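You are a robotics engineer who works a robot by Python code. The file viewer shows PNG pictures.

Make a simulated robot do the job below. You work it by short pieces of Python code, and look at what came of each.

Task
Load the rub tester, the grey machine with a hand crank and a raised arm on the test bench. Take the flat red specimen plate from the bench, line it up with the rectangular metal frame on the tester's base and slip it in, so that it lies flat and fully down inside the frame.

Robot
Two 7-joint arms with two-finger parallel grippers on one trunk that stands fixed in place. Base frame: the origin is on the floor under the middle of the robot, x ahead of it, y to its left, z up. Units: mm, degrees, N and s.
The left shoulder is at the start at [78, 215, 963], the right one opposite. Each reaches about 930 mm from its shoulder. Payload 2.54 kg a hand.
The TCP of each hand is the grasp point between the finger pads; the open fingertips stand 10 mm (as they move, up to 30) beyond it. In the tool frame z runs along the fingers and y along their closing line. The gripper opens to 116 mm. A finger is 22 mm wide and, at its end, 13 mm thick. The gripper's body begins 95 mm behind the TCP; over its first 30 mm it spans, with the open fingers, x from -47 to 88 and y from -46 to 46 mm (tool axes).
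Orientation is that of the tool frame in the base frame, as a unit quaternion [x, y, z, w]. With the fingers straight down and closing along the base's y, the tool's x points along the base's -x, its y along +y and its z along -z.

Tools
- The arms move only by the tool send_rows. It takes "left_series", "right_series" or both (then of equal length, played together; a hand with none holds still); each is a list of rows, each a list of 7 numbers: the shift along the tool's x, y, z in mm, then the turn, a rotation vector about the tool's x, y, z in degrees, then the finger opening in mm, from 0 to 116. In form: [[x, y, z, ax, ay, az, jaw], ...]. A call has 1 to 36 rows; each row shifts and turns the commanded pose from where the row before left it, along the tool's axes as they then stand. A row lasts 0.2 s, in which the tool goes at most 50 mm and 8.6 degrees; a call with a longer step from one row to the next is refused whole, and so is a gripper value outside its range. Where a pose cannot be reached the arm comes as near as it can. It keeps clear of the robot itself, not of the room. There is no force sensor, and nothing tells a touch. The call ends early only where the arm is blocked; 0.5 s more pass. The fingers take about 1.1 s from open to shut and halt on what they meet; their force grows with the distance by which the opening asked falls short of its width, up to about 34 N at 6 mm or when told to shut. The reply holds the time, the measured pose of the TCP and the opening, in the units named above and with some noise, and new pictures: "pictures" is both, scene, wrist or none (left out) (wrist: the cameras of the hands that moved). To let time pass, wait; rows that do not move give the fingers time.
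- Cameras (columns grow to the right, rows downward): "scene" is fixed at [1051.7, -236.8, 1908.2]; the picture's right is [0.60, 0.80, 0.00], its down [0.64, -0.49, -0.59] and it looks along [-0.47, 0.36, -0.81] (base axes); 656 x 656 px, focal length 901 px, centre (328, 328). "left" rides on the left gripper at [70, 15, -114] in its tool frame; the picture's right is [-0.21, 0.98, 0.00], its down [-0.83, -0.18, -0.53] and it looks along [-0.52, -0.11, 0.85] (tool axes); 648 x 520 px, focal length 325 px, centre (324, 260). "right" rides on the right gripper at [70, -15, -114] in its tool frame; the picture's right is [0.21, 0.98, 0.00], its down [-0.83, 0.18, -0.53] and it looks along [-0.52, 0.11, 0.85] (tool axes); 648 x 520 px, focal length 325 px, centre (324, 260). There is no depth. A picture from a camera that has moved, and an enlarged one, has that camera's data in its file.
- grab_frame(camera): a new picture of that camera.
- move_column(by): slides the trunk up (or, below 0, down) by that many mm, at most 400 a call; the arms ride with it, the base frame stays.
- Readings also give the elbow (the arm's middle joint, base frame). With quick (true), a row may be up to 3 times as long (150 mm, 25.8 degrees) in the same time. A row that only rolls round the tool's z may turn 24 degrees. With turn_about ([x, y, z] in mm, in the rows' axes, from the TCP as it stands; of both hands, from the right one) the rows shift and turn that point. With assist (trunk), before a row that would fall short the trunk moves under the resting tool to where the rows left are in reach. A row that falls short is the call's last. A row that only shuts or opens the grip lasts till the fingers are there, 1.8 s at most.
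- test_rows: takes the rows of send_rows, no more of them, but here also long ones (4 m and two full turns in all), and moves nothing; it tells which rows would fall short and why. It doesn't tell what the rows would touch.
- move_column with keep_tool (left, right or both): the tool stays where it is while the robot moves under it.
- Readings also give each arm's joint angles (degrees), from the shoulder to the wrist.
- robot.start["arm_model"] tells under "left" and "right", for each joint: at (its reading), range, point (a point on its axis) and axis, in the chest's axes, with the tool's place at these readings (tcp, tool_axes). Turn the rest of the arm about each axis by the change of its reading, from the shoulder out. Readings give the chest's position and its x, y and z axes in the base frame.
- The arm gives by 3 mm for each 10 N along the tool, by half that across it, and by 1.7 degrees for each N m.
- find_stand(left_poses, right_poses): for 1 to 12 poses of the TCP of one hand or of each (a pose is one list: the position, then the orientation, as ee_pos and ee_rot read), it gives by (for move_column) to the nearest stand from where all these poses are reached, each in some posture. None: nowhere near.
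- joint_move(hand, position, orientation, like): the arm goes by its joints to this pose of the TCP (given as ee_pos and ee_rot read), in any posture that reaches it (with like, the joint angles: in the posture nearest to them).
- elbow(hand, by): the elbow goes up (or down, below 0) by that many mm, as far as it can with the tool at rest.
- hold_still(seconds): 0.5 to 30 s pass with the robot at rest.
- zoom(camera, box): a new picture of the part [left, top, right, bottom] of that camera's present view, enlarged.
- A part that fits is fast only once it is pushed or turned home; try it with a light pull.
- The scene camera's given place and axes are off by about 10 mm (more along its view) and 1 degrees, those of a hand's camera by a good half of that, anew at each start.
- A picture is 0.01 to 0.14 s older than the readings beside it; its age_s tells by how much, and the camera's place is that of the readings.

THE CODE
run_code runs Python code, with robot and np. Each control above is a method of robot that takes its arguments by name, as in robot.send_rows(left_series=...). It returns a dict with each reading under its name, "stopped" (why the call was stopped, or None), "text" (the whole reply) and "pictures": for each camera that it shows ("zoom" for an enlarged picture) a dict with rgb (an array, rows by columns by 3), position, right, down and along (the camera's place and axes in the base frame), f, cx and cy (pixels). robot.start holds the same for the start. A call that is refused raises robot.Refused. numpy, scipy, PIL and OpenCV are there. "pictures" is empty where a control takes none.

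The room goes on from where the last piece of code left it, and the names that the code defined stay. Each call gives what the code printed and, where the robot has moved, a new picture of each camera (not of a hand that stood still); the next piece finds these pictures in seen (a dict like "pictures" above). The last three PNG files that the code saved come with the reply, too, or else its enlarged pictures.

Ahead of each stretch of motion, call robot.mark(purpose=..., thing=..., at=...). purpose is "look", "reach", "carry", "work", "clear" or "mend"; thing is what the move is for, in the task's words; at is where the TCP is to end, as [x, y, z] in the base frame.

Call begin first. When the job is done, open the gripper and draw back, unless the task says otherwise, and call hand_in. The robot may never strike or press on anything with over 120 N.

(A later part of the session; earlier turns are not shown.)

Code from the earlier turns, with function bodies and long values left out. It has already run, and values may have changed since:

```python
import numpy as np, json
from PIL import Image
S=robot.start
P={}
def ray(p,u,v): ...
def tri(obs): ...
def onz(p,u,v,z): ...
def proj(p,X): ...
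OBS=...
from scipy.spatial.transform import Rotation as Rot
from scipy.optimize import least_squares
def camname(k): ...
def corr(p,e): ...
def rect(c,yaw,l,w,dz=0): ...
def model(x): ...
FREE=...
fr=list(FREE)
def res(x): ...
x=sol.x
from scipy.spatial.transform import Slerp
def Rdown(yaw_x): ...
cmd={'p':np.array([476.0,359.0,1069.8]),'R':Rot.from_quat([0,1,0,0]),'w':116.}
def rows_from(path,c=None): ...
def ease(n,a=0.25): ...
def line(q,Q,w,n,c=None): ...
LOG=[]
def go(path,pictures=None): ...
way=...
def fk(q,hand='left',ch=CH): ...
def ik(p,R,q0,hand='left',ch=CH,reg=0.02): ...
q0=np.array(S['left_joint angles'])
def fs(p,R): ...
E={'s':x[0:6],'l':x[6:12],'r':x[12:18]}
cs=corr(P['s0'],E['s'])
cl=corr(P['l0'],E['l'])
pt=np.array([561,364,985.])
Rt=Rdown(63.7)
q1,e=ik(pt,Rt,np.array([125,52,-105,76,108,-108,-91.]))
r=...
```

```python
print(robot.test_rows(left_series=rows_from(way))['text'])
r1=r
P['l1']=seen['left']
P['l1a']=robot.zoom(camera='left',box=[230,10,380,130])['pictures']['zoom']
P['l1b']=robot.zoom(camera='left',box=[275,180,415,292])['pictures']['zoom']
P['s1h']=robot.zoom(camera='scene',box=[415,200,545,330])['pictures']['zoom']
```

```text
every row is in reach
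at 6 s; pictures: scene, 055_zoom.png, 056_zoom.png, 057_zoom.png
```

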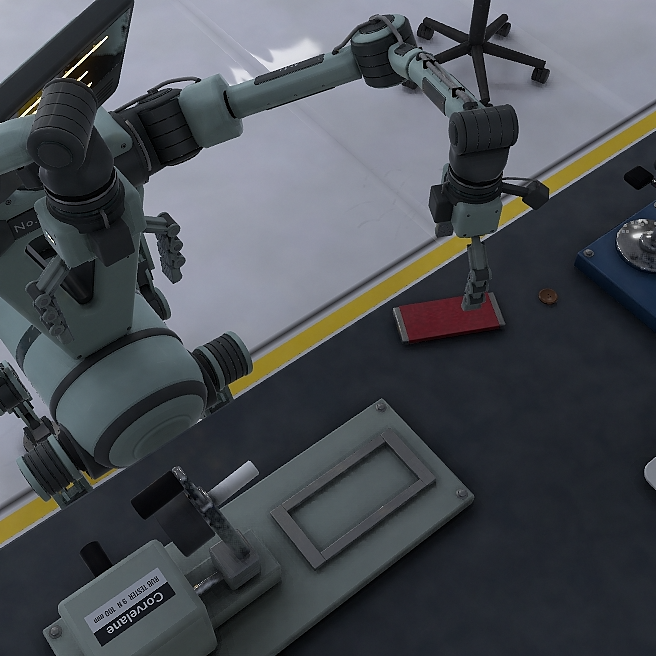

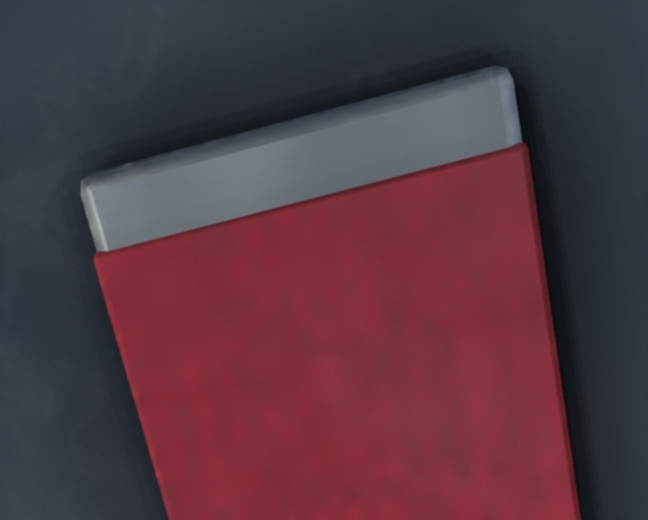

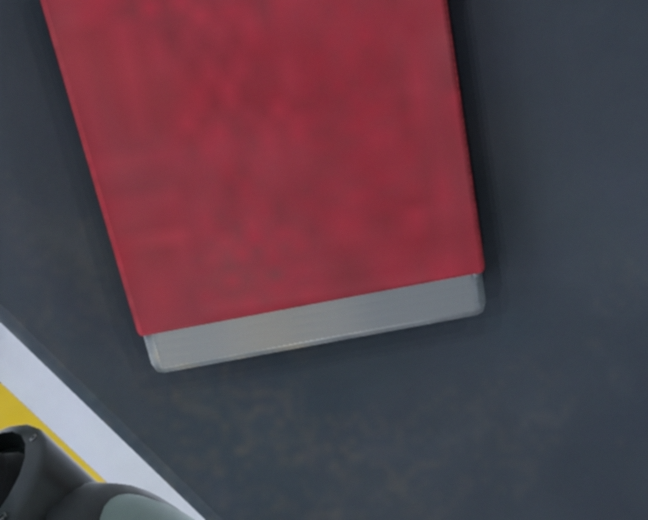

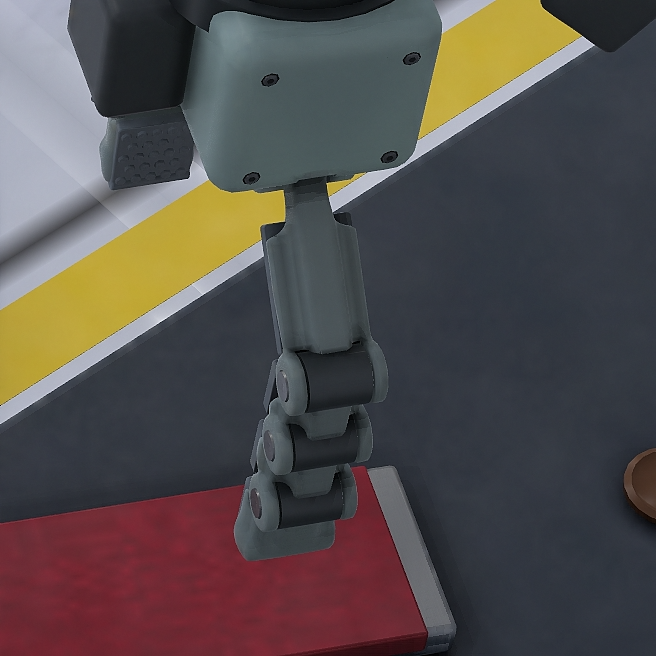

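```python
P['l1L']=robot.zoom(camera='left',box=[110,230,235,330])['pictures']['zoom']
P['l1R']=robot.zoom(camera='left',box=[435,170,560,270])['pictures']['zoom']
OBS['A']+=[('l1b',139,335)];OBS['D']+=[('l1b',479,273)];OBS['B']+=[('l1a',95,255)];OBS['C']+=[('l1a',522,145)]
sol=least_squares(res,x);x=sol.x
sd=np.sqrt(np.diag(np.linalg.inv(sol.jac.T@sol.jac)))
np.set_printoptions(precision=2,suppress=True,linewidth=160)
print(sol.cost,len(sol.fun));print(x[:18].reshape(3,6));print(x[18:24],sd[18:24]);print(x[24:32],sd[24:32]);print(x[32:].reshape(-1,3))
```

```text
22.8813360084527 122
[[ 5.89 -2.25  2.21 -0.96  0.25  0.28]
 [-0.17  3.07  5.49 -0.09  0.18 -0.  ]
 [ 0.61 -1.38 -4.15  0.4   0.8   0.42]]
[562.8  363.94 870.12  63.55 131.48  59.82] [0.35 0.42 3.27 0.24 0.85 0.43]
[701.56  81.43 884.82  90.17 189.36  89.68 155.59  66.31] [1.43 1.56 3.32 0.25 1.21 0.67 0.97 0.55]
[[ 700.52  -48.37 1119.12]
 [ 778.28  189.74  879.89]
 [ 623.26  188.43  880.64]
 [ 619.5   506.45  861.6 ]]
at 6 s; pictures: 059_zoom.png, 060_zoom.png
```

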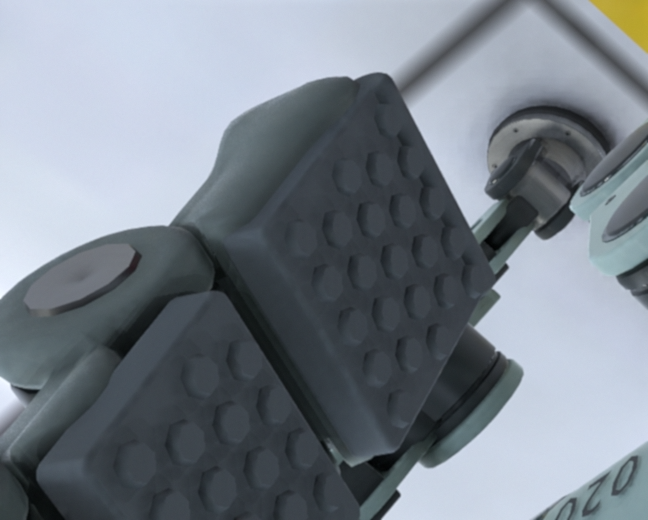

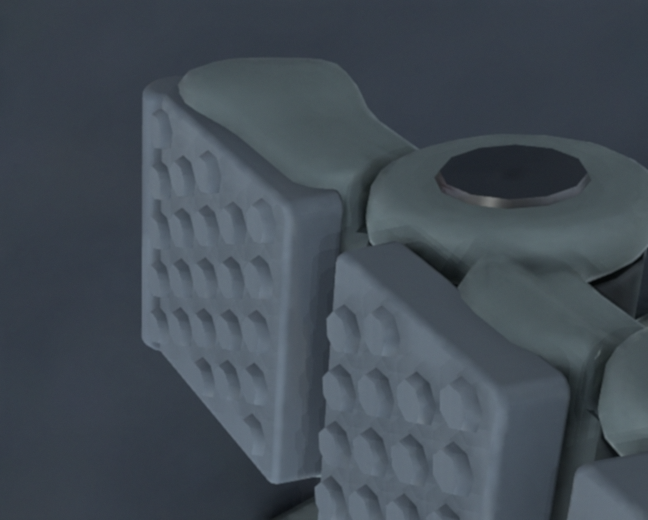

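```python
np.set_printoptions(precision=4,suppress=True,linewidth=160)
for rr,p in ((S,P['l0']),(r1,P['l1'])):
    Rm=Rot.from_quat(rr['left_ee_rot']).inv()
    print(Rm.apply(p['position']-rr['left_ee_pos']),Rm.apply(p['right']),Rm.apply(p['down']),Rm.apply(p['along']))
```

```text
[  69.2291   14.4616 -114.8   ] [-0.2135  0.9769 -0.0001] [-0.8267 -0.1808 -0.5328] [-0.5206 -0.1137  0.8462]
[  70.8034   17.0306 -114.3628] [-0.2133  0.977  -0.0003] [-0.8274 -0.1809 -0.5319] [-0.5196 -0.1133  0.8468]
at 6 s; pictures: none, as the robot has not moved
```

```python
RC=np.array([[-0.2134,0.977,0],[-0.827,-0.1807,-0.5324],[-0.5201,-0.1136,0.8465]]).T
U,_,Vt=np.linalg.svd(RC);RC=U@Vt;TC=np.array([70,15,-114.])
def toolcam(p):
    q=dict(p);q['position']=TC.copy();q['right'],q['down'],q['along']=RC.T;return q
def tcp_from_cam(p):
    R=np.array([p['right'],p['down'],p['along']]).T;U,_,Vt=np.linalg.svd(R);Rt=U@Vt@RC.T
    return p['position']-Rt@TC,Rot.from_matrix(Rt)
PAD=[('l1L',1,-1,0,386,70),('l1L',-1,-1,0,497,279),('l1L',1,-1,1,262,230),('l1L',-1,-1,1,398,452),
     ('l1R',1,1,0,143,88),('l1R',-1,1,0,142,345),('l1R',1,1,1,290,197),('l1R',-1,1,1,275,485)]
NX=len(x)
def res2(y):
    r=list(res(y[:NX]));zt,zb,hx,hy=y[NX:NX+4]
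    for k,sx,sy,b,u,v in PAD:
        r+=list((proj(corr(toolcam(P[k]),y[6:12]),[sx*hx,sy*hy,zb if b else zt])-[u,v])/4)
    return np.array(r+[(zt-10)/1.0,(hx-11)/0.7,(hy-58.4)/0.7])
sol=least_squares(res2,np.r_[x,10,-15,11,58.3]);y=sol.x
cov=np.linalg.inv(sol.jac.T@sol.jac);sd=np.sqrt(np.diag(cov))
np.set_printoptions(precision=2,suppress=True,linewidth=160)
print(sol.cost,len(sol.fun));print(y[:18].reshape(3,6));print(y[18:24],sd[18:24]);print(y[24:32],sd[24:32]);print(y[NX:],sd[NX:]);print(sol.fun[-19:])
print(tcp_from_cam(P['l1'])[0],tcp_from_cam(P['l0'])[0])
```

```text
38.02356142646308 141
[[ 3.37 -1.23  0.76 -0.92  0.34  0.51]
 [ 0.82  3.68  5.73  0.08 -0.05  0.2 ]
 [ 0.31 -2.59 -4.66  0.49  0.72  0.64]]
[562.94 363.62 869.22  63.27 131.77  60.  ] [0.23 0.22 1.59 0.14 0.68 0.38]
[700.66  80.06 883.63  89.93 189.66  89.81 155.85  66.44] [0.94 1.14 1.87 0.17 1.03 0.57 0.81 0.5 ]
[  9.99 -13.    10.92  58.05] [0.95 0.99 0.15 0.48]
[-0.49 -0.47 -1.17 -0.16  0.9  -0.76  0.6   0.7   1.88 -1.66  1.69 -2.06 -1.28  2.05 -1.3   1.53 -0.01 -0.11 -0.51]
[562.35 363.86 985.41] [ 476.83  358.45 1070.14]
at 6 s; pictures: none, as the robot has not moved
```

```python
robot.mark(purpose='reach',thing='red specimen plate',at=[561.5,363.8,908])
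r2=go(line([561.5,363.8,908],Rdown(63.4),72,7))
```

```text
stopped None pos [560.7, 363.4, 908.7] cmd [561.5 363.8 908. ] rot err [0.04 0.16 0.2 ] w 71.8 
joints [120.0, 57.0, -103.9, 84.7, 105.0, -103.1, -88.9] elbow [260.1, 498.7, 1062.0] chest [48.0, -0.5, 961.7]
at 7 s; pictures: scene, left
```

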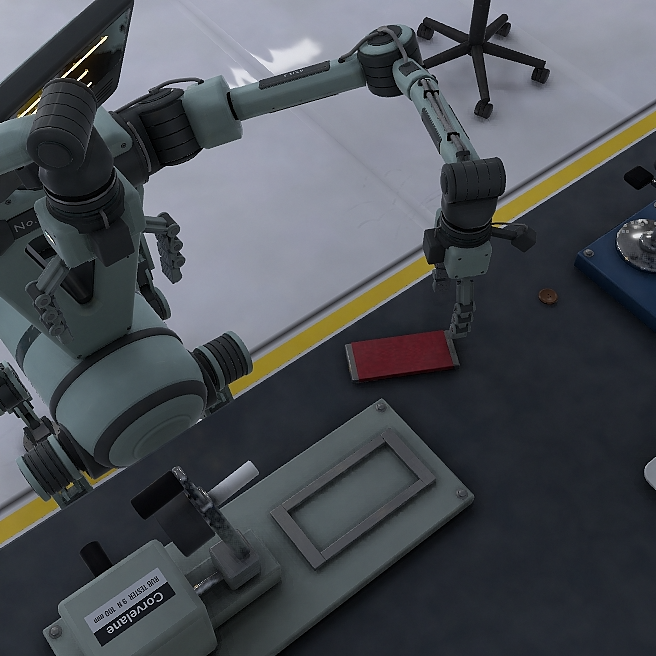

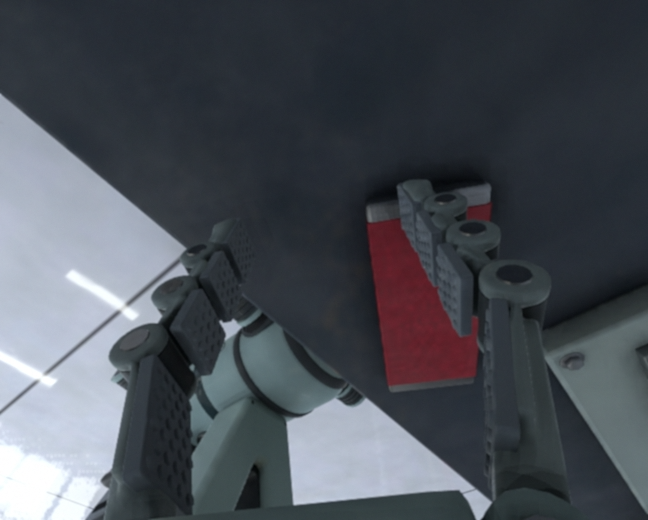

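```python
P['l2']=seen['left'];P['s2']=seen['scene']
P['s2p']=robot.zoom(camera='scene',box=[338,290,478,430])['pictures']['zoom']
P['l2a']=robot.zoom(camera='left',box=[350,165,510,293])['pictures']['zoom']
P['l2b']=robot.zoom(camera='left',box=[370,310,500,414])['pictures']['zoom']
print(tcp_from_cam(P['l2'])[0])
```

```text
[560.95 361.84 908.22]
at 7 s; pictures: 063_zoom.png, 064_zoom.png, 065_zoom.png
```

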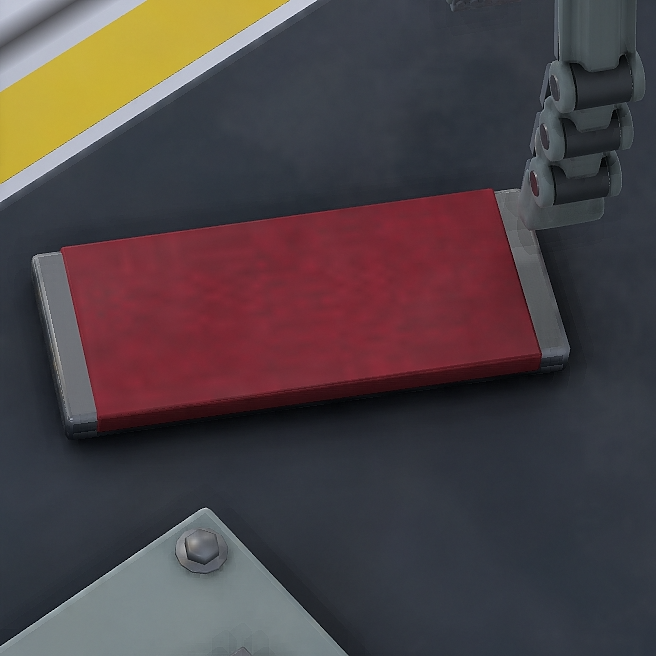

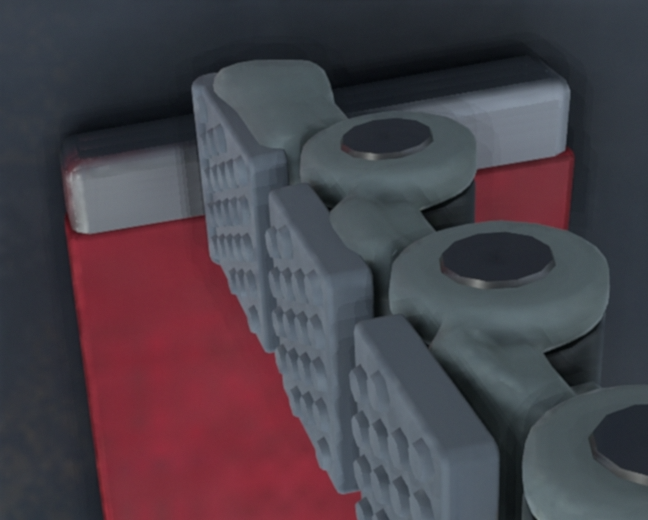

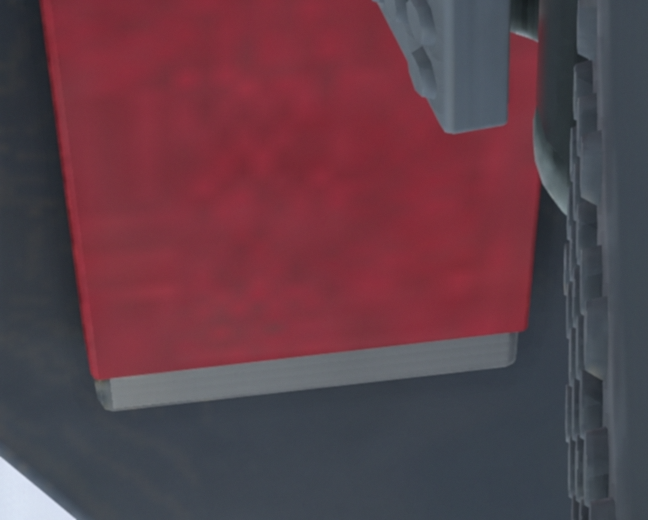

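```python
P['r2']=robot.grab_frame(camera='right')['pictures']['right']
Image.fromarray(P['r2']['rgb']).save('r2.png')
P['l2L']=robot.zoom(camera='left',box=[175,205,283,292])['pictures']['zoom'];Image.fromarray(P['l2L']['rgb']).save('l2L.png')
P['l2R']=robot.zoom(camera='left',box=[375,170,483,257])['pictures']['zoom'];Image.fromarray(P['l2R']['rgb']).save('l2R.png')
```

```text
at 7 s; pictures: r2.png, l2L.png, l2R.png
```

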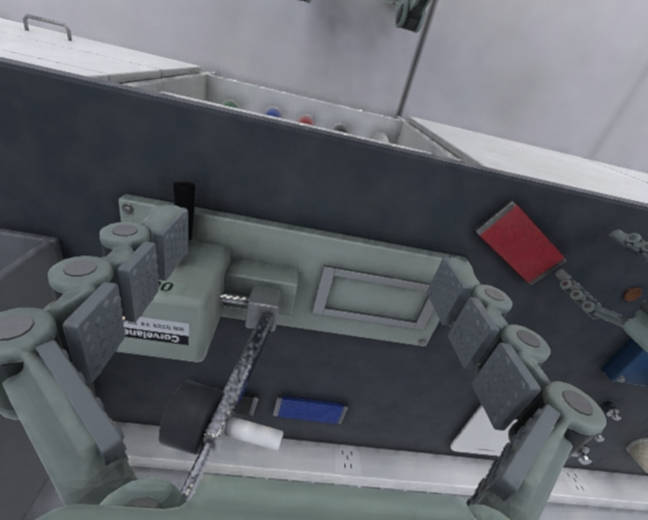

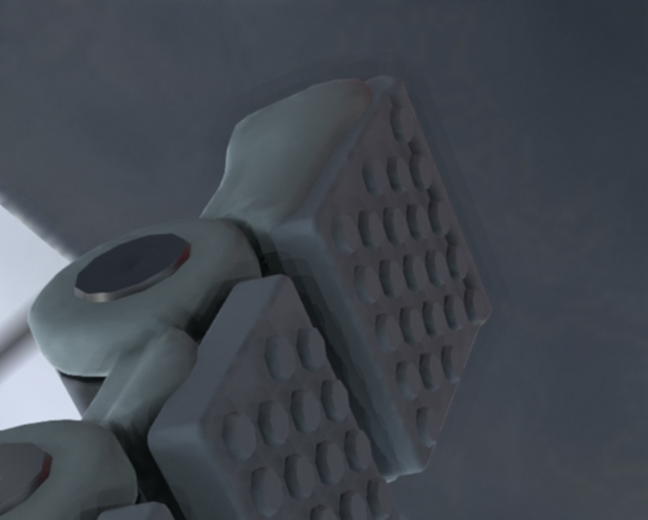

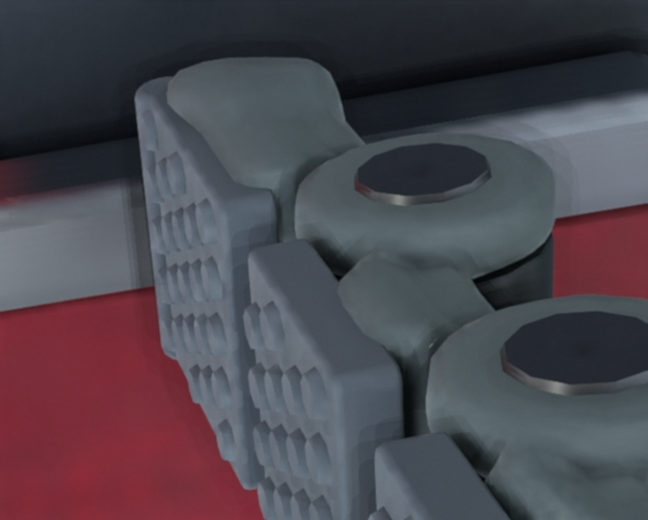

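```python
P['r2p']=robot.zoom(camera='right',box=[460,190,590,294])['pictures']['zoom']
ST={'l0':(S,'l0'),'l1':(r1,'l1'),'l2':(r2,'l2')}
def station(k):
    if k[0]!='l': return None
    return 'l0' if k[1] in '_0' else k[:2]
OBS['A2']=[('s2p',61,248),('l2b',95,380)];OBS['B2']=[('s2p',493,189),('l2a',69,234)]
OBS['C2']=[('s2p',541,354),('l2a',573,150)];OBS['D2']=[('s2p',98,417),('l2b',526,330)]
FREE['scr2']+=[('s2p',202,545)]
PADS={'116':(PAD,116.3),'72':([('l2L',1,-1,0,400,75),('l2L',-1,-1,0,492,312),('l2L',1,-1,1,310,222),('l2L',-1,-1,1,424,470),
 ('l2R',1,1,0,135,90),('l2R',-1,1,0,163,355),('l2R',1,1,1,228,197),('l2R',-1,1,1,250,490)],71.8)}
V=dict(s=y[:6],l=y[6:12],r=y[12:18],plate=y[18:24],frame=y[24:32],p2=np.array([570,280,65.]),pad=np.array([23,11,0.]),
       f116=np.array([10.,0]),f72=np.array([22.,0]))
for i,k in enumerate(fr): V[k]=y[32+3*i:35+3*i]
for k in ST: V['st'+k]=np.zeros(6)
def stpose(v,k):
    rr,pk=ST[k];pc,Rc=tcp_from_cam(P[pk]);d=v['st'+k]
    p=0.65*np.array(rr['left_ee_pos'])+0.35*pc+d[:3]
    return p,Rot.from_rotvec(np.radians(d[3:]))*Rot.concatenate([Rc,Rot.from_quat(rr['left_ee_rot'])]).mean()
def cam(v,k,p=None):
    p=p or P[k];s=station(k)
    if s is None: return corr(p,v[k[0]])
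    tp,R=stpose(v,s);q=dict(p);q['position']=tp+R.apply(TC);q['right'],q['down'],q['along']=(R.as_matrix()@RC).T
    return corr(q,v['l'])
EXTRA=[]
def points(v):
    M=model(np.r_[np.zeros(18),v['plate'],v['frame']])
    for n,(a,b) in zip('ABCD',[(-1,-1),(1,-1),(1,1),(-1,1)]): M[n+'2']=rect([*v['p2'][:2],v['plate'][2]],v['p2'][2],a*v['plate'][4]/2,b*v['plate'][5]/2)
    for k in FREE: M[k]=v[k]
    return M
def resid(v):
    M=points(v);r=[];C={}
    for n,o in list(OBS.items())+list(FREE.items()):
        for k,a,b in o:
            if k not in C: C[k]=cam(v,k)
            r+=list((proj(C[k],M[n])-[a,b])/(2.0 if n in OBS else 3.0 if k[1]!='0' else 1))
    pl,hx,dy=v['pad']
    for nm,(L,w) in PADS.items():
        zt,toe=v['f'+nm]
        for k,sx,sy,b,a,c in L:
            r+=list((proj(corr(toolcam(P[k]),v['l']),[sx*hx,sy*(w/2+dy+toe*b),zt-pl*b])-[a,c])/4)
        r.append(toe/1.0)
    r+=[(v['f116'][0]-10)/1,(hx-11)/.7,dy/.8]
    r+=list(v['s']/[6,6,10,.6,.6,.6])+list(v['l']/[3.5,3.5,4.5,.4,.4,.4])+list(v['r']/[3.5,3.5,4.5,.5,.5,.5])
    for k in ST: r+=list(v['st'+k]/[.6,.6,.6,.1,.1,.1])
    for f in EXTRA: r+=list(f(v))
    return np.array(r)
def solve():
    global V,SD
    ks=list(V);ix=np.cumsum([0]+[len(V[k]) for k in ks])
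    un=lambda z:{k:z[ix[i]:ix[i+1]] for i,k in enumerate(ks)}
    s=least_squares(lambda z:resid(un(z)),np.concatenate([V[k] for k in ks]),method='lm')
    V=un(s.x);SD=un(np.sqrt(np.diag(np.linalg.pinv(s.jac.T@s.jac))))
    print('cost',round(s.cost,1),len(s.fun),'max',np.abs(s.fun).max().round(1))
    for k in ks: print(k,V[k],'+-',SD[k])
solve()
print(stpose(V,'l2')[0])
```

```text
cost 39.9 195 max 2.3
s [ 4.1  -1.45  2.58 -0.84  0.35  0.49] +- [4.11 4.44 5.39 0.2  0.19 0.16]
l [0.68 3.41 5.02 0.09 0.03 0.23] +- [0.42 0.65 1.17 0.16 0.15 0.08]
r [ 1.66 -2.32 -4.35  0.55  0.83  0.62] +- [2.18 2.11 2.23 0.22 0.18 0.13]
plate [561.82 365.24 869.88  63.32 131.73  60.27] +- [0.46 0.51 1.5  0.15 0.58 0.33]
frame [699.49  82.14 884.1   89.95 189.47  89.69 155.72  66.37] +- [0.97 1.3  1.71 0.17 1.   0.57 0.78 0.49]
p2 [570.48 270.47  61.81] +- [0.53 0.7  0.17]
pad [21.99 10.98 -0.15] +- [0.34 0.11 0.33]
f116 [10.01  1.13] +- [0.95 0.24]
f72 [25.92  1.54] +- [1.02 0.2 ]
peg [ 698.37  -47.94 1118.36] +- [1.79 2.01 1.95]
scr [776.64 190.21 878.97] +- [1.42 1.26 2.07]
scr2 [621.49 189.68 880.35] +- [0.81 1.02 1.82]
btn [618.99 508.01 861.24] +- [1.12 2.19 2.47]
stl0 [ 0.21  0.4   0.3   0.04 -0.04  0.04] +- [0.55 0.53 0.55 0.09 0.09 0.09]
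stl1 [-0.17  0.94  0.13  0.06  0.02  0.03] +- [0.49 0.49 0.5  0.1  0.1  0.09]
stl2 [ 0.06 -1.41 -0.45  0.02  0.02 -0.03] +- [0.48 0.5  0.51 0.09 0.1  0.09]
[560.84 361.45 908.08]
at 7 s; pictures: 069_zoom.png
```

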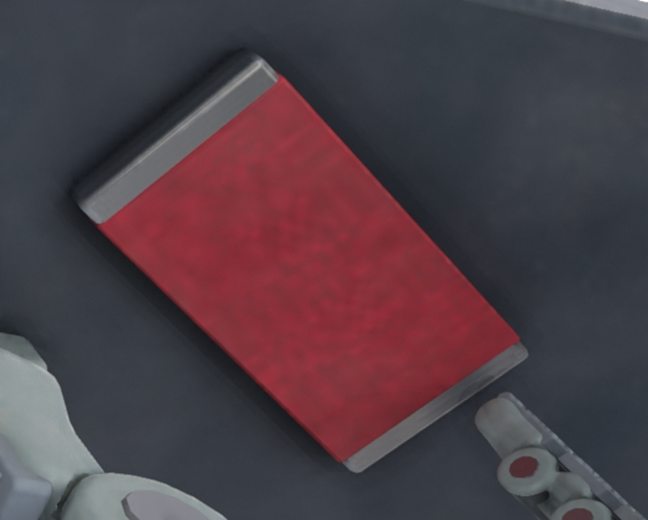

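```python
import cv2
def enh(p,g=0.55): return np.ascontiguousarray((255*(p['rgb']/255.)**g).astype(np.uint8))
def crop(k,box,sc,segs=(),g=0.55,p=None,c=None):
    im=enh(p or P[k],g)[box[1]:box[3],box[0]:box[2]];im=cv2.resize(im,None,fx=sc,fy=sc,interpolation=cv2.INTER_CUBIC);c=c or cam(V,k)
    for a,b,col in segs:
        f=lambda X:tuple(int(t*16) for t in (proj(c,X)-box[:2])*sc)
        cv2.line(im,f(a),f(b),col,1,cv2.LINE_AA,4)
    return im
def ticks(X,dirn,hs=(0,4,8,12,16),L=1.5):
    X=np.array(X);s=[(X,X-[0,0,max(hs)],(255,255,0))]
    for h in hs: s.append((X-[0,0,h]-dirn*L,X-[0,0,h]+dirn*L,(0,255,0)))
    return s
M=points(V);pz=V['plate'][2];pc=[*V['p2'][:2],pz];yw=V['p2'][2];u=rect([0,0,0],yw,1,0);n=rect([0,0,0],yw,0,1)
a=crop('s2p',[20,350,180,470],4,ticks(M['D2'],u)+ticks(M['D2']+u*12,u))
b=crop('s2p',[450,300,610,420],4,ticks(M['C2'],u)+ticks(M['C2']-u*12,u))
Image.fromarray(np.hstack([a,b])).save('a.png')
ex=np.array([1.,0,0]);ey=np.array([0,1.,0])
a=crop('s_fA',[320,500,480,620],4,ticks(M['J4'],ey,(0,2,4,6,8),1)+ticks(M['F4'],ey,(0,2,4,6,8),1))
b=crop('s_fB',[140,170,300,290],4,ticks(M['I2'],ey,(0,2,4,6,8),1)+ticks(M['I2']-ey*10,ey,(0,2,4,6,8),1))
Image.fromarray(np.hstack([a,b])).save('b.png')
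sg=[]
for l in (72,74,76): sg+=ticks(rect(pc,yw,l,-20+(l-72)*2,-0.5),n,(0,4,8,12),1)
a=crop('l2a',[40,90,200,250],4,sg)
sg=[]
for l in (72,74,76): sg+=ticks(rect(pc,yw,-l,-20+(l-72)*3,-0.5),n,(0,4,8,12),1)
b=crop('r2p',[150,30,310,190],4,sg)
Image.fromarray(np.hstack([a,b])).save('c.png')
```

```text
at 7 s; pictures: a.png, b.png, c.png
```

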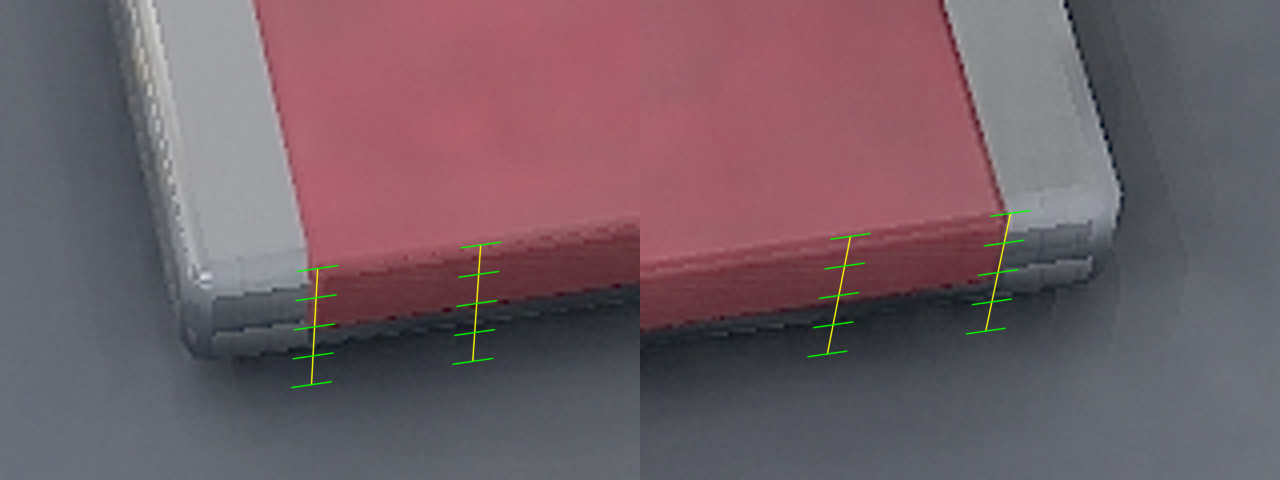

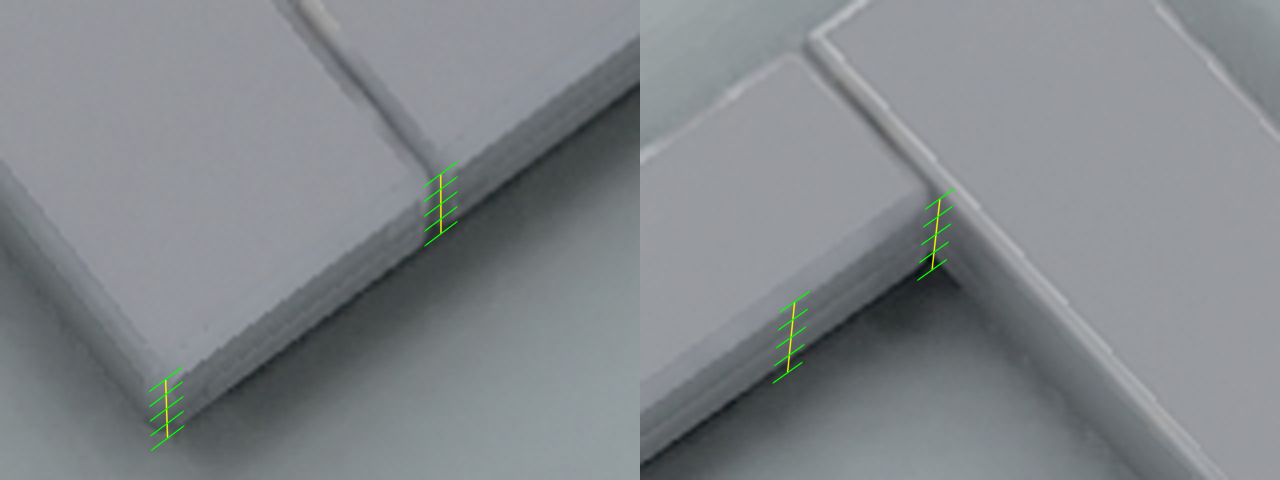

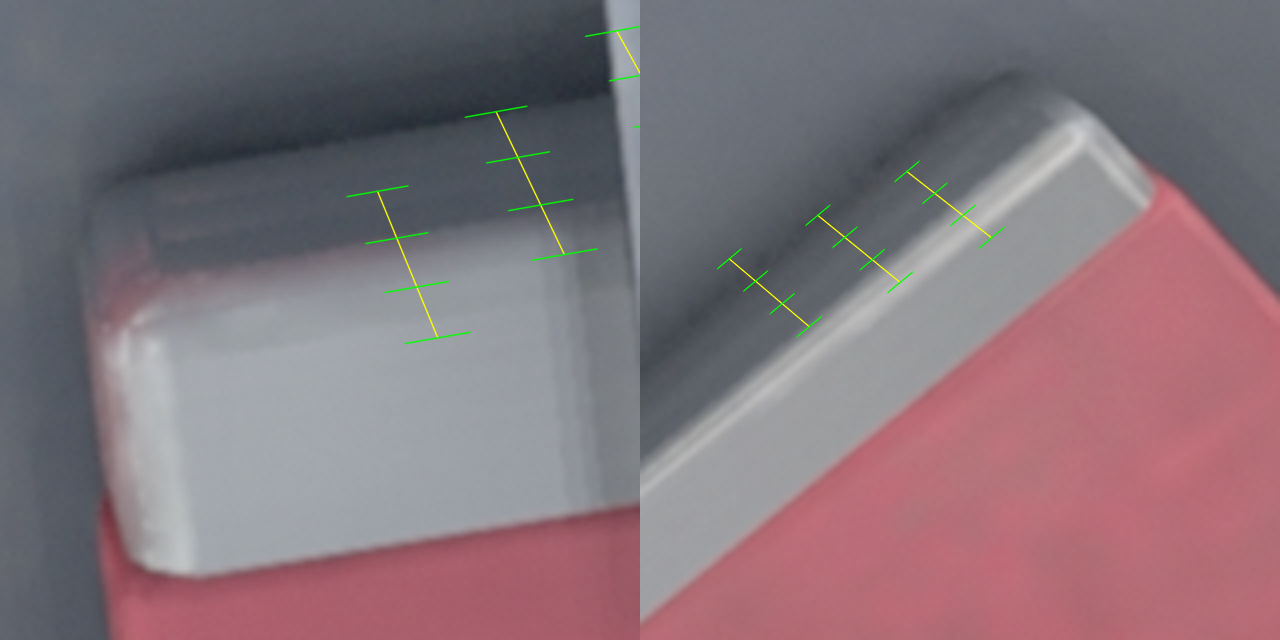

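```python
robot.mark(purpose='reach',thing='red specimen plate',at=[570.8,271,904])
path=line([570.8,271,908],Rdown(61.7),72,7)
path=[(p-np.array([0,0,d]),R,w) for (p,R,w),d in zip(path,[0,0,0,0,0.7,2.3,4])]
r3=go(path)
```

```text
stopped None pos [569.4, 270.8, 903.8] cmd [570.8 271.  904. ] rot err [ 0.16 -0.04  0.05] w 71.8 
joints [118.9, 48.5, -103.5, 87.9, 108.4, -99.2, -79.7] elbow [298.7, 462.7, 1074.1] chest [47.5, 0.4, 963.7]
at 9 s; pictures: scene, left
```

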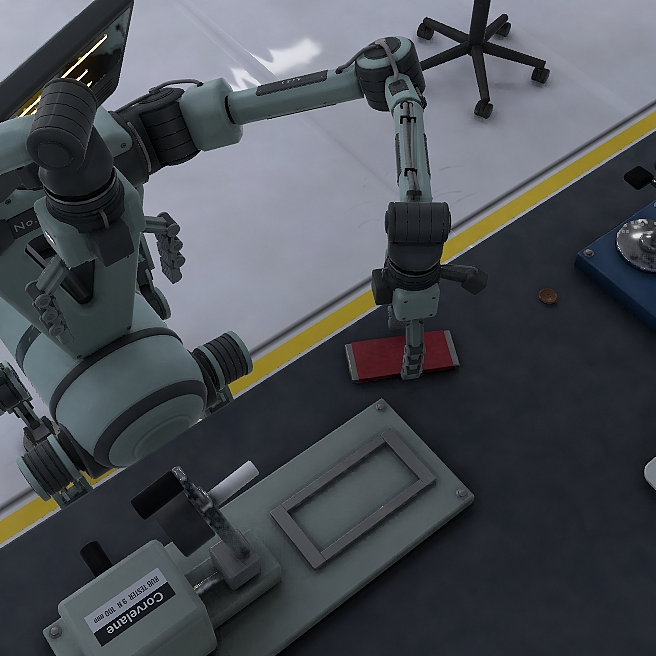

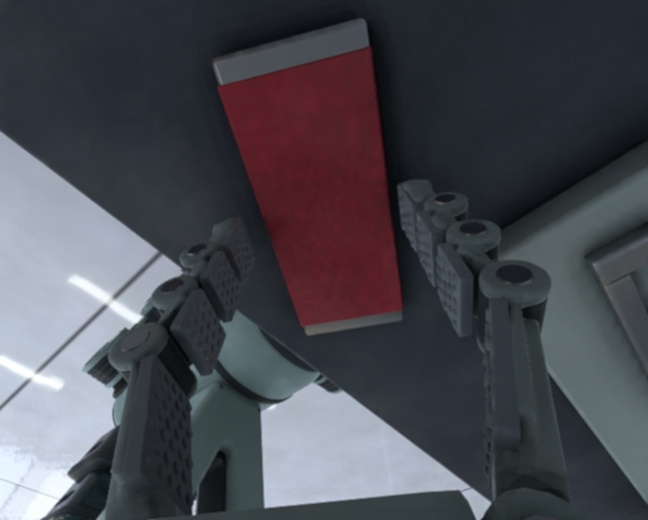

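```python
P['l3']=seen['left']
P['l3a']=robot.zoom(camera='left',box=[200,5,390,157])['pictures']['zoom']
P['l3b']=robot.zoom(camera='left',box=[285,255,420,363])['pictures']['zoom']
P['l3f']=robot.zoom(camera='left',box=[498,210,648,330])['pictures']['zoom']
print(tcp_from_cam(P['l3'])[0])
```

```text
[570.49 270.79 904.61]
at 9 s; pictures: 072_zoom.png, 073_zoom.png, 074_zoom.png
```

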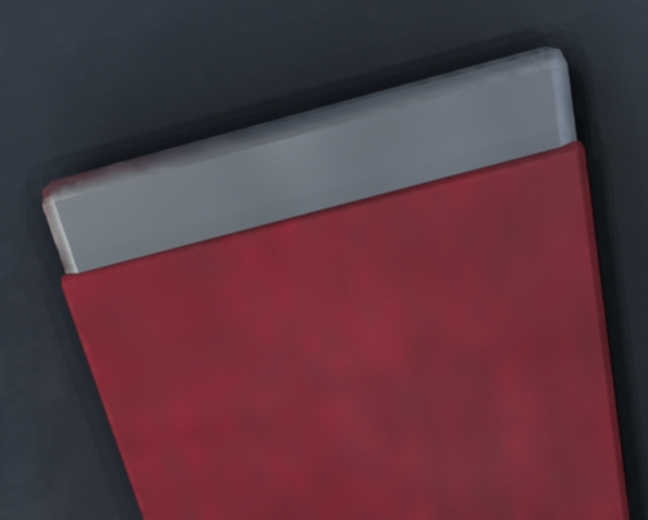

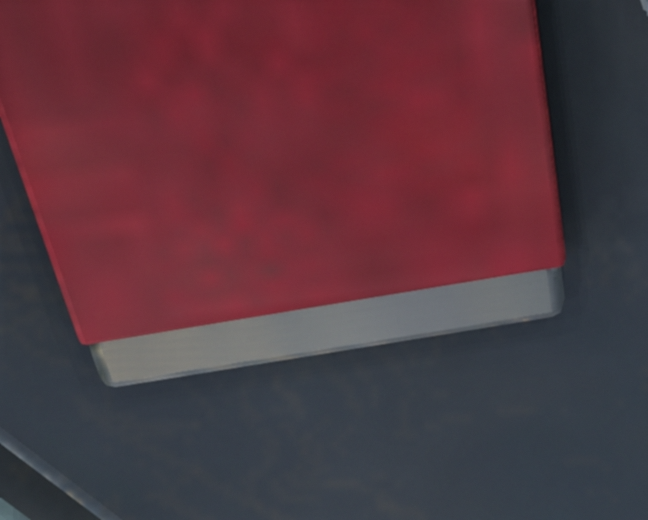

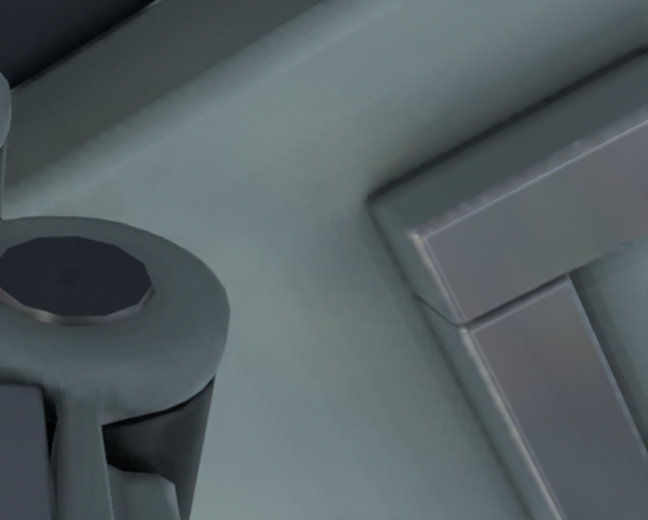

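```python
ST['l3']=(r3,'l3');V['stl3']=np.zeros(6)
OBS['A2']+=[('l3b',82,345),('r2p',283,77)];OBS['D2']+=[('l3b',560,265),('r2p',101,225)];OBS['B2']+=[('l3a',63,277),('r2p',520,341)];OBS['C2']+=[('l3a',578,143),('r2p',342,462)]
OBS['F2']+=[('l3f',414,232)];OBS['J2']+=[('l3f',462,327)];OBS['I2']+=[('l3f',571,274)]
solve()
tp,R=stpose(V,'l3');print(tp,R.as_quat())
pc=np.array([*V['p2'][:2],V['plate'][2]]);print('plate in tool',R.inv().apply(pc-tp),'yaw tool',np.degrees(np.arctan2(*R.apply([1,0,0])[[1,0]])))
c=cam(V,'l3f');M=points(V)
for h in (6,7,8,9): print(h,proj(c,M['F2']-[0,0,h]))
```

```text
cost 51.5 223 max 3.8
s [ 4.17 -1.48  0.17 -0.85  0.31  0.54] +- [3.83 4.24 4.61 0.2  0.18 0.15]
l [ 1.37  3.03  4.91 -0.03 -0.23  0.2 ] +- [0.35 0.61 1.14 0.13 0.13 0.08]
r [ 1.02 -2.21 -6.88  0.49  0.68  0.52] +- [1.75 1.99 2.   0.2  0.16 0.12]
plate [561.83 364.53 869.79  63.27 131.81  60.22] +- [0.41 0.46 1.33 0.15 0.48 0.26]
frame [699.99  80.56 885.29  89.92 189.77  89.51 155.79  66.46] +- [0.79 1.06 1.36 0.16 0.81 0.47 0.65 0.42]
p2 [570.33 269.46  61.63] +- [0.42 0.51 0.13]
pad [21.93 11.01 -0.06] +- [0.33 0.11 0.31]
f116 [10.14  1.22] +- [0.95 0.23]
f72 [26.08  1.56] +- [1.02 0.2 ]
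peg [ 699.03  -49.31 1120.05] +- [1.6  1.71 1.87]
scr [777.15 188.78 880.06] +- [1.27 1.12 1.77]
scr2 [621.8  188.35 881.08] +- [0.74 0.87 1.58]
btn [619.01 507.55 860.96] +- [1.08 2.15 2.35]
stl0 [-0.01  0.62  0.66 -0.01 -0.07  0.08] +- [0.55 0.5  0.54 0.09 0.09 0.08]
stl1 [ 0.12  0.25  0.07  0.02 -0.    0.05] +- [0.42 0.43 0.46 0.1  0.1  0.09]
stl2 [ 0.17 -2.28 -0.31  0.02 -0.01 -0.07] +- [0.38 0.43 0.46 0.09 0.1  0.08]
stl3 [-0.17  1.37 -0.5   0.06  0.03 -0.  ] +- [0.38 0.41 0.43 0.1  0.1  0.08]
[569.62 272.17 903.58] [ 0.86  0.51  0.   -0.  ]
plate in tool [-2.14  1.96 33.79] yaw tool 61.73764177109555
6 [376.36 203.84]
7 [370.41 199.24]
8 [364.52 194.69]
9 [358.69 190.18]
at 9 s; pictures: none, as the robot has not moved
```

```python
tgt=cmd['p']+cmd['R'].apply([-1.8,1.7,12.5]);print(tgt)
robot.mark(purpose='reach',thing='red specimen plate',at=[float(v) for v in tgt])
path=line(tgt,cmd['R'],72,3)
path+=[(tgt,cmd['R'],72),(tgt,cmd['R'],50)]
r4=go(path)
P['s4']=robot.zoom(camera='scene',box=[338,290,478,430])['pictures']['zoom']
P['l4a']=robot.zoom(camera='left',box=[185,0,405,177])['pictures']['zoom']
P['l4b']=robot.zoom(camera='left',box=[205,165,445,358])['pictures']['zoom']
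```

```text
[571.44 268.61 891.5 ]
stopped None pos [571.9, 270.0, 890.7] cmd [571.44 268.61 891.5 ] rot err [0.   0.   0.15] w 60.1 
joints [117.7, 48.7, -103.5, 88.6, 107.7, -98.0, -79.2] elbow [298.0, 466.9, 1074.7] chest [47.5, 0.4, 963.7]
at 11 s; pictures: scene, left, 076_zoom.png, 077_zoom.png, 078_zoom.png
```

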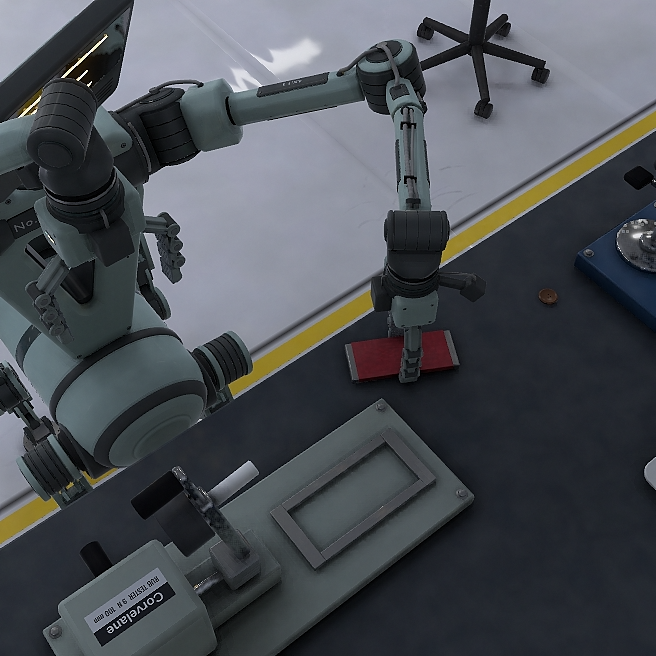

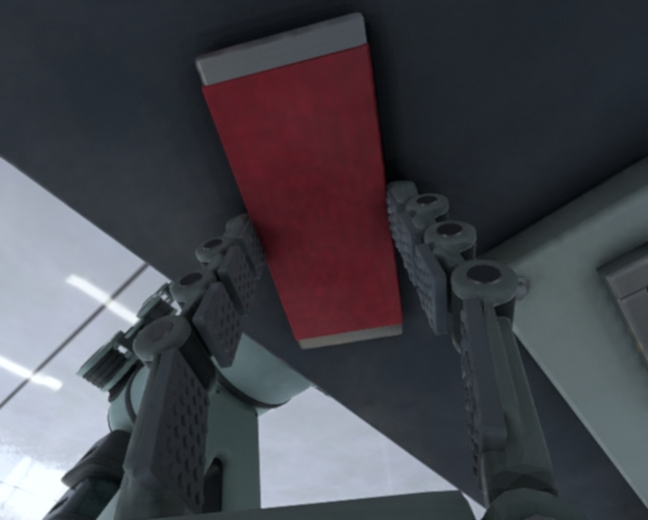

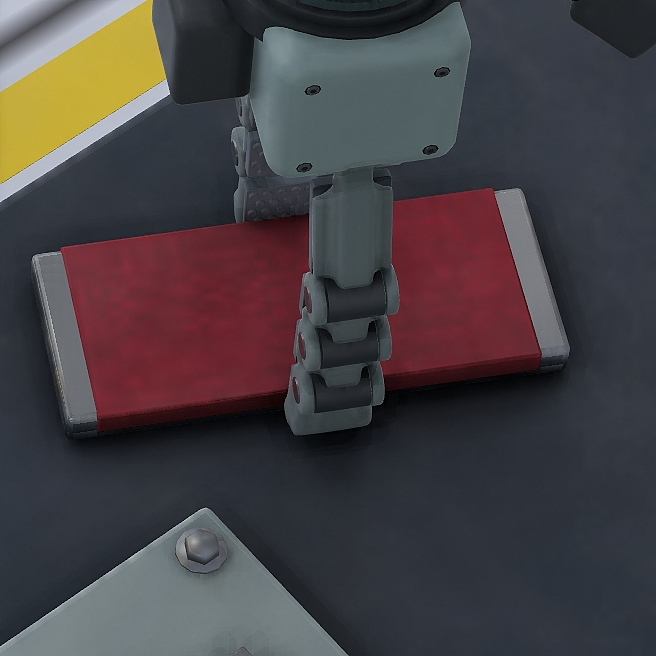

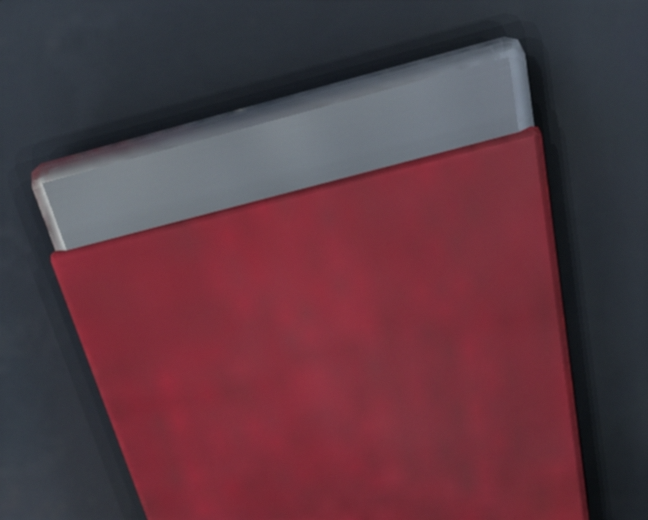

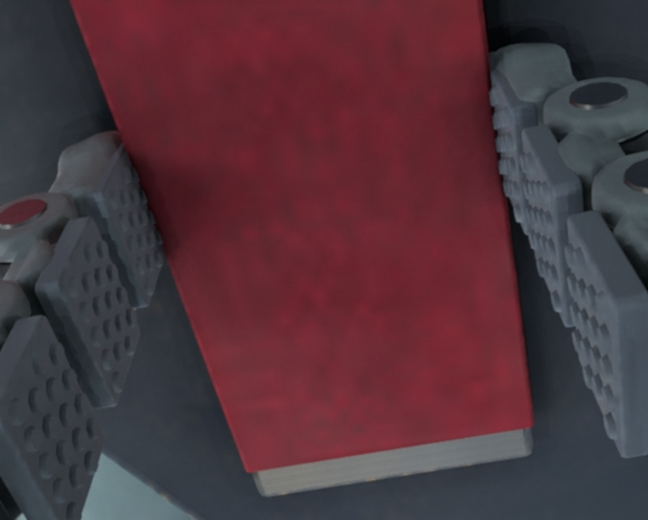

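```python
P['l4']=seen['left']
def plate_in_tool(obs,x0=(0,0,21,0,0,0)):
    L,W=V['plate'][4:6];loc={'A':(-1,-1),'B':(1,-1),'C':(1,1),'D':(-1,1)}
    def f(z):
        R=Rot.from_rotvec(np.radians(z[3:]))
        return np.concatenate([proj(corr(toolcam(p),V['l']),z[:3]+R.apply([loc[n][0]*L/2,loc[n][1]*W/2,0]))-[a,b] for n,p,a,b in obs])
    s=least_squares(f,np.array(x0,float));return s.x,s.fun
g,e=plate_in_tool([('B',P['l4a'],51,255),('C',P['l4a'],537,128),('A',P['l4b'],247,472),('D',P['l4b'],529,427)]);print(g,e)
fc=V['frame'][:3];Rf=Rdown(V['frame'][3])*Rot.from_euler('z',-g[5],degrees=True)
hov=np.array([fc[0],fc[1],0])-Rf.apply([g[0],g[1],0]);hov[2]=929;print(hov)
from scipy.interpolate import BSpline
def curve(ctrl,Q,w,n,r0=0.12,r1=0.9):
    ctrl=np.array(ctrl,float);k=min(3,len(ctrl)-1);m=len(ctrl)
    sp=BSpline(np.r_[np.zeros(k),np.linspace(0,1,m-k+1),np.ones(k)],ctrl,k);T=sp(np.linspace(0,1,400))
    s=np.r_[0,np.cumsum(np.linalg.norm(np.diff(T,axis=0),axis=1))];s/=s[-1];sl=Slerp([0,1],Rot.concatenate([cmd['R'],Q]))
    return [(np.array([np.interp(t,s,T[:,i]) for i in range(3)]),sl(np.clip((t-r0)/(r1-r0),0,1)),w) for t in ease(n,0.35)]
p0=cmd['p']
path=curve([p0,p0+[0,0,35],p0+[8,-12,66],[hov[0]-20,hov[1]+30,957],[hov[0],hov[1],948],hov],Rf,50,15)
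for p,R,w in path: print(p)
print(robot.test_rows(left_series=rows_from(path+[(hov-[0,0,18],Rf,50)]))['text'])
```

```text
[-1.1  -0.27 21.7   0.19  0.34  0.3 ] [-0.31 -0.7  -0.11  0.89 -0.56 -0.13  1.24 -0.28]
[700.25  81.67 929.  ]
[571.45 268.6  894.22]
[571.6  268.37 902.37]
[572.53 266.99 915.85]
[576.73 260.85 933.18]
[588.12 244.31 946.56]
[603.96 221.43 952.69]
[620.16 198.08 955.28]
[636.42 174.64 956.2 ]
[652.67 151.18 956.  ]
[668.87 127.71 954.79]
[682.65 107.63 952.48]
[693.    92.43 947.81]
[698.83  83.8  939.43]
[700.18  81.78 931.71]
[700.25  81.67 929.  ]
every row is in reach
at 11 s; pictures: scene
```

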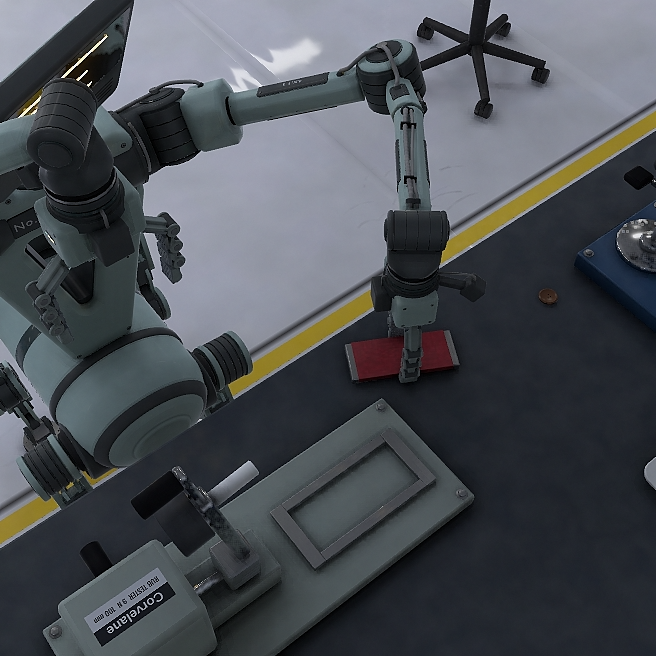

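```python
robot.mark(purpose='carry',thing='red specimen plate',at=[float(v) for v in hov])
r5=go(path)
P['s5']=robot.zoom(camera='scene',box=[260,400,450,590])['pictures']['zoom']
P['l5a']=robot.zoom(camera='left',box=[160,0,430,217])['pictures']['zoom']
P['l5b']=robot.zoom(camera='left',box=[255,250,445,402])['pictures']['zoom']
```

```text
stopped None pos [699.8, 82.2, 926.1] cmd [700.25  81.67 929.  ] rot err [ 0.24 -0.08 -0.06] w 60.1 
joints [112.2, 6.4, -103.7, 37.7, 111.9, -100.9, -59.1] elbow [407.3, 235.0, 1090.3] chest [47.7, 0.4, 963.6]
at 14 s; pictures: scene, left, 083_zoom.png, 084_zoom.png, 085_zoom.png
```

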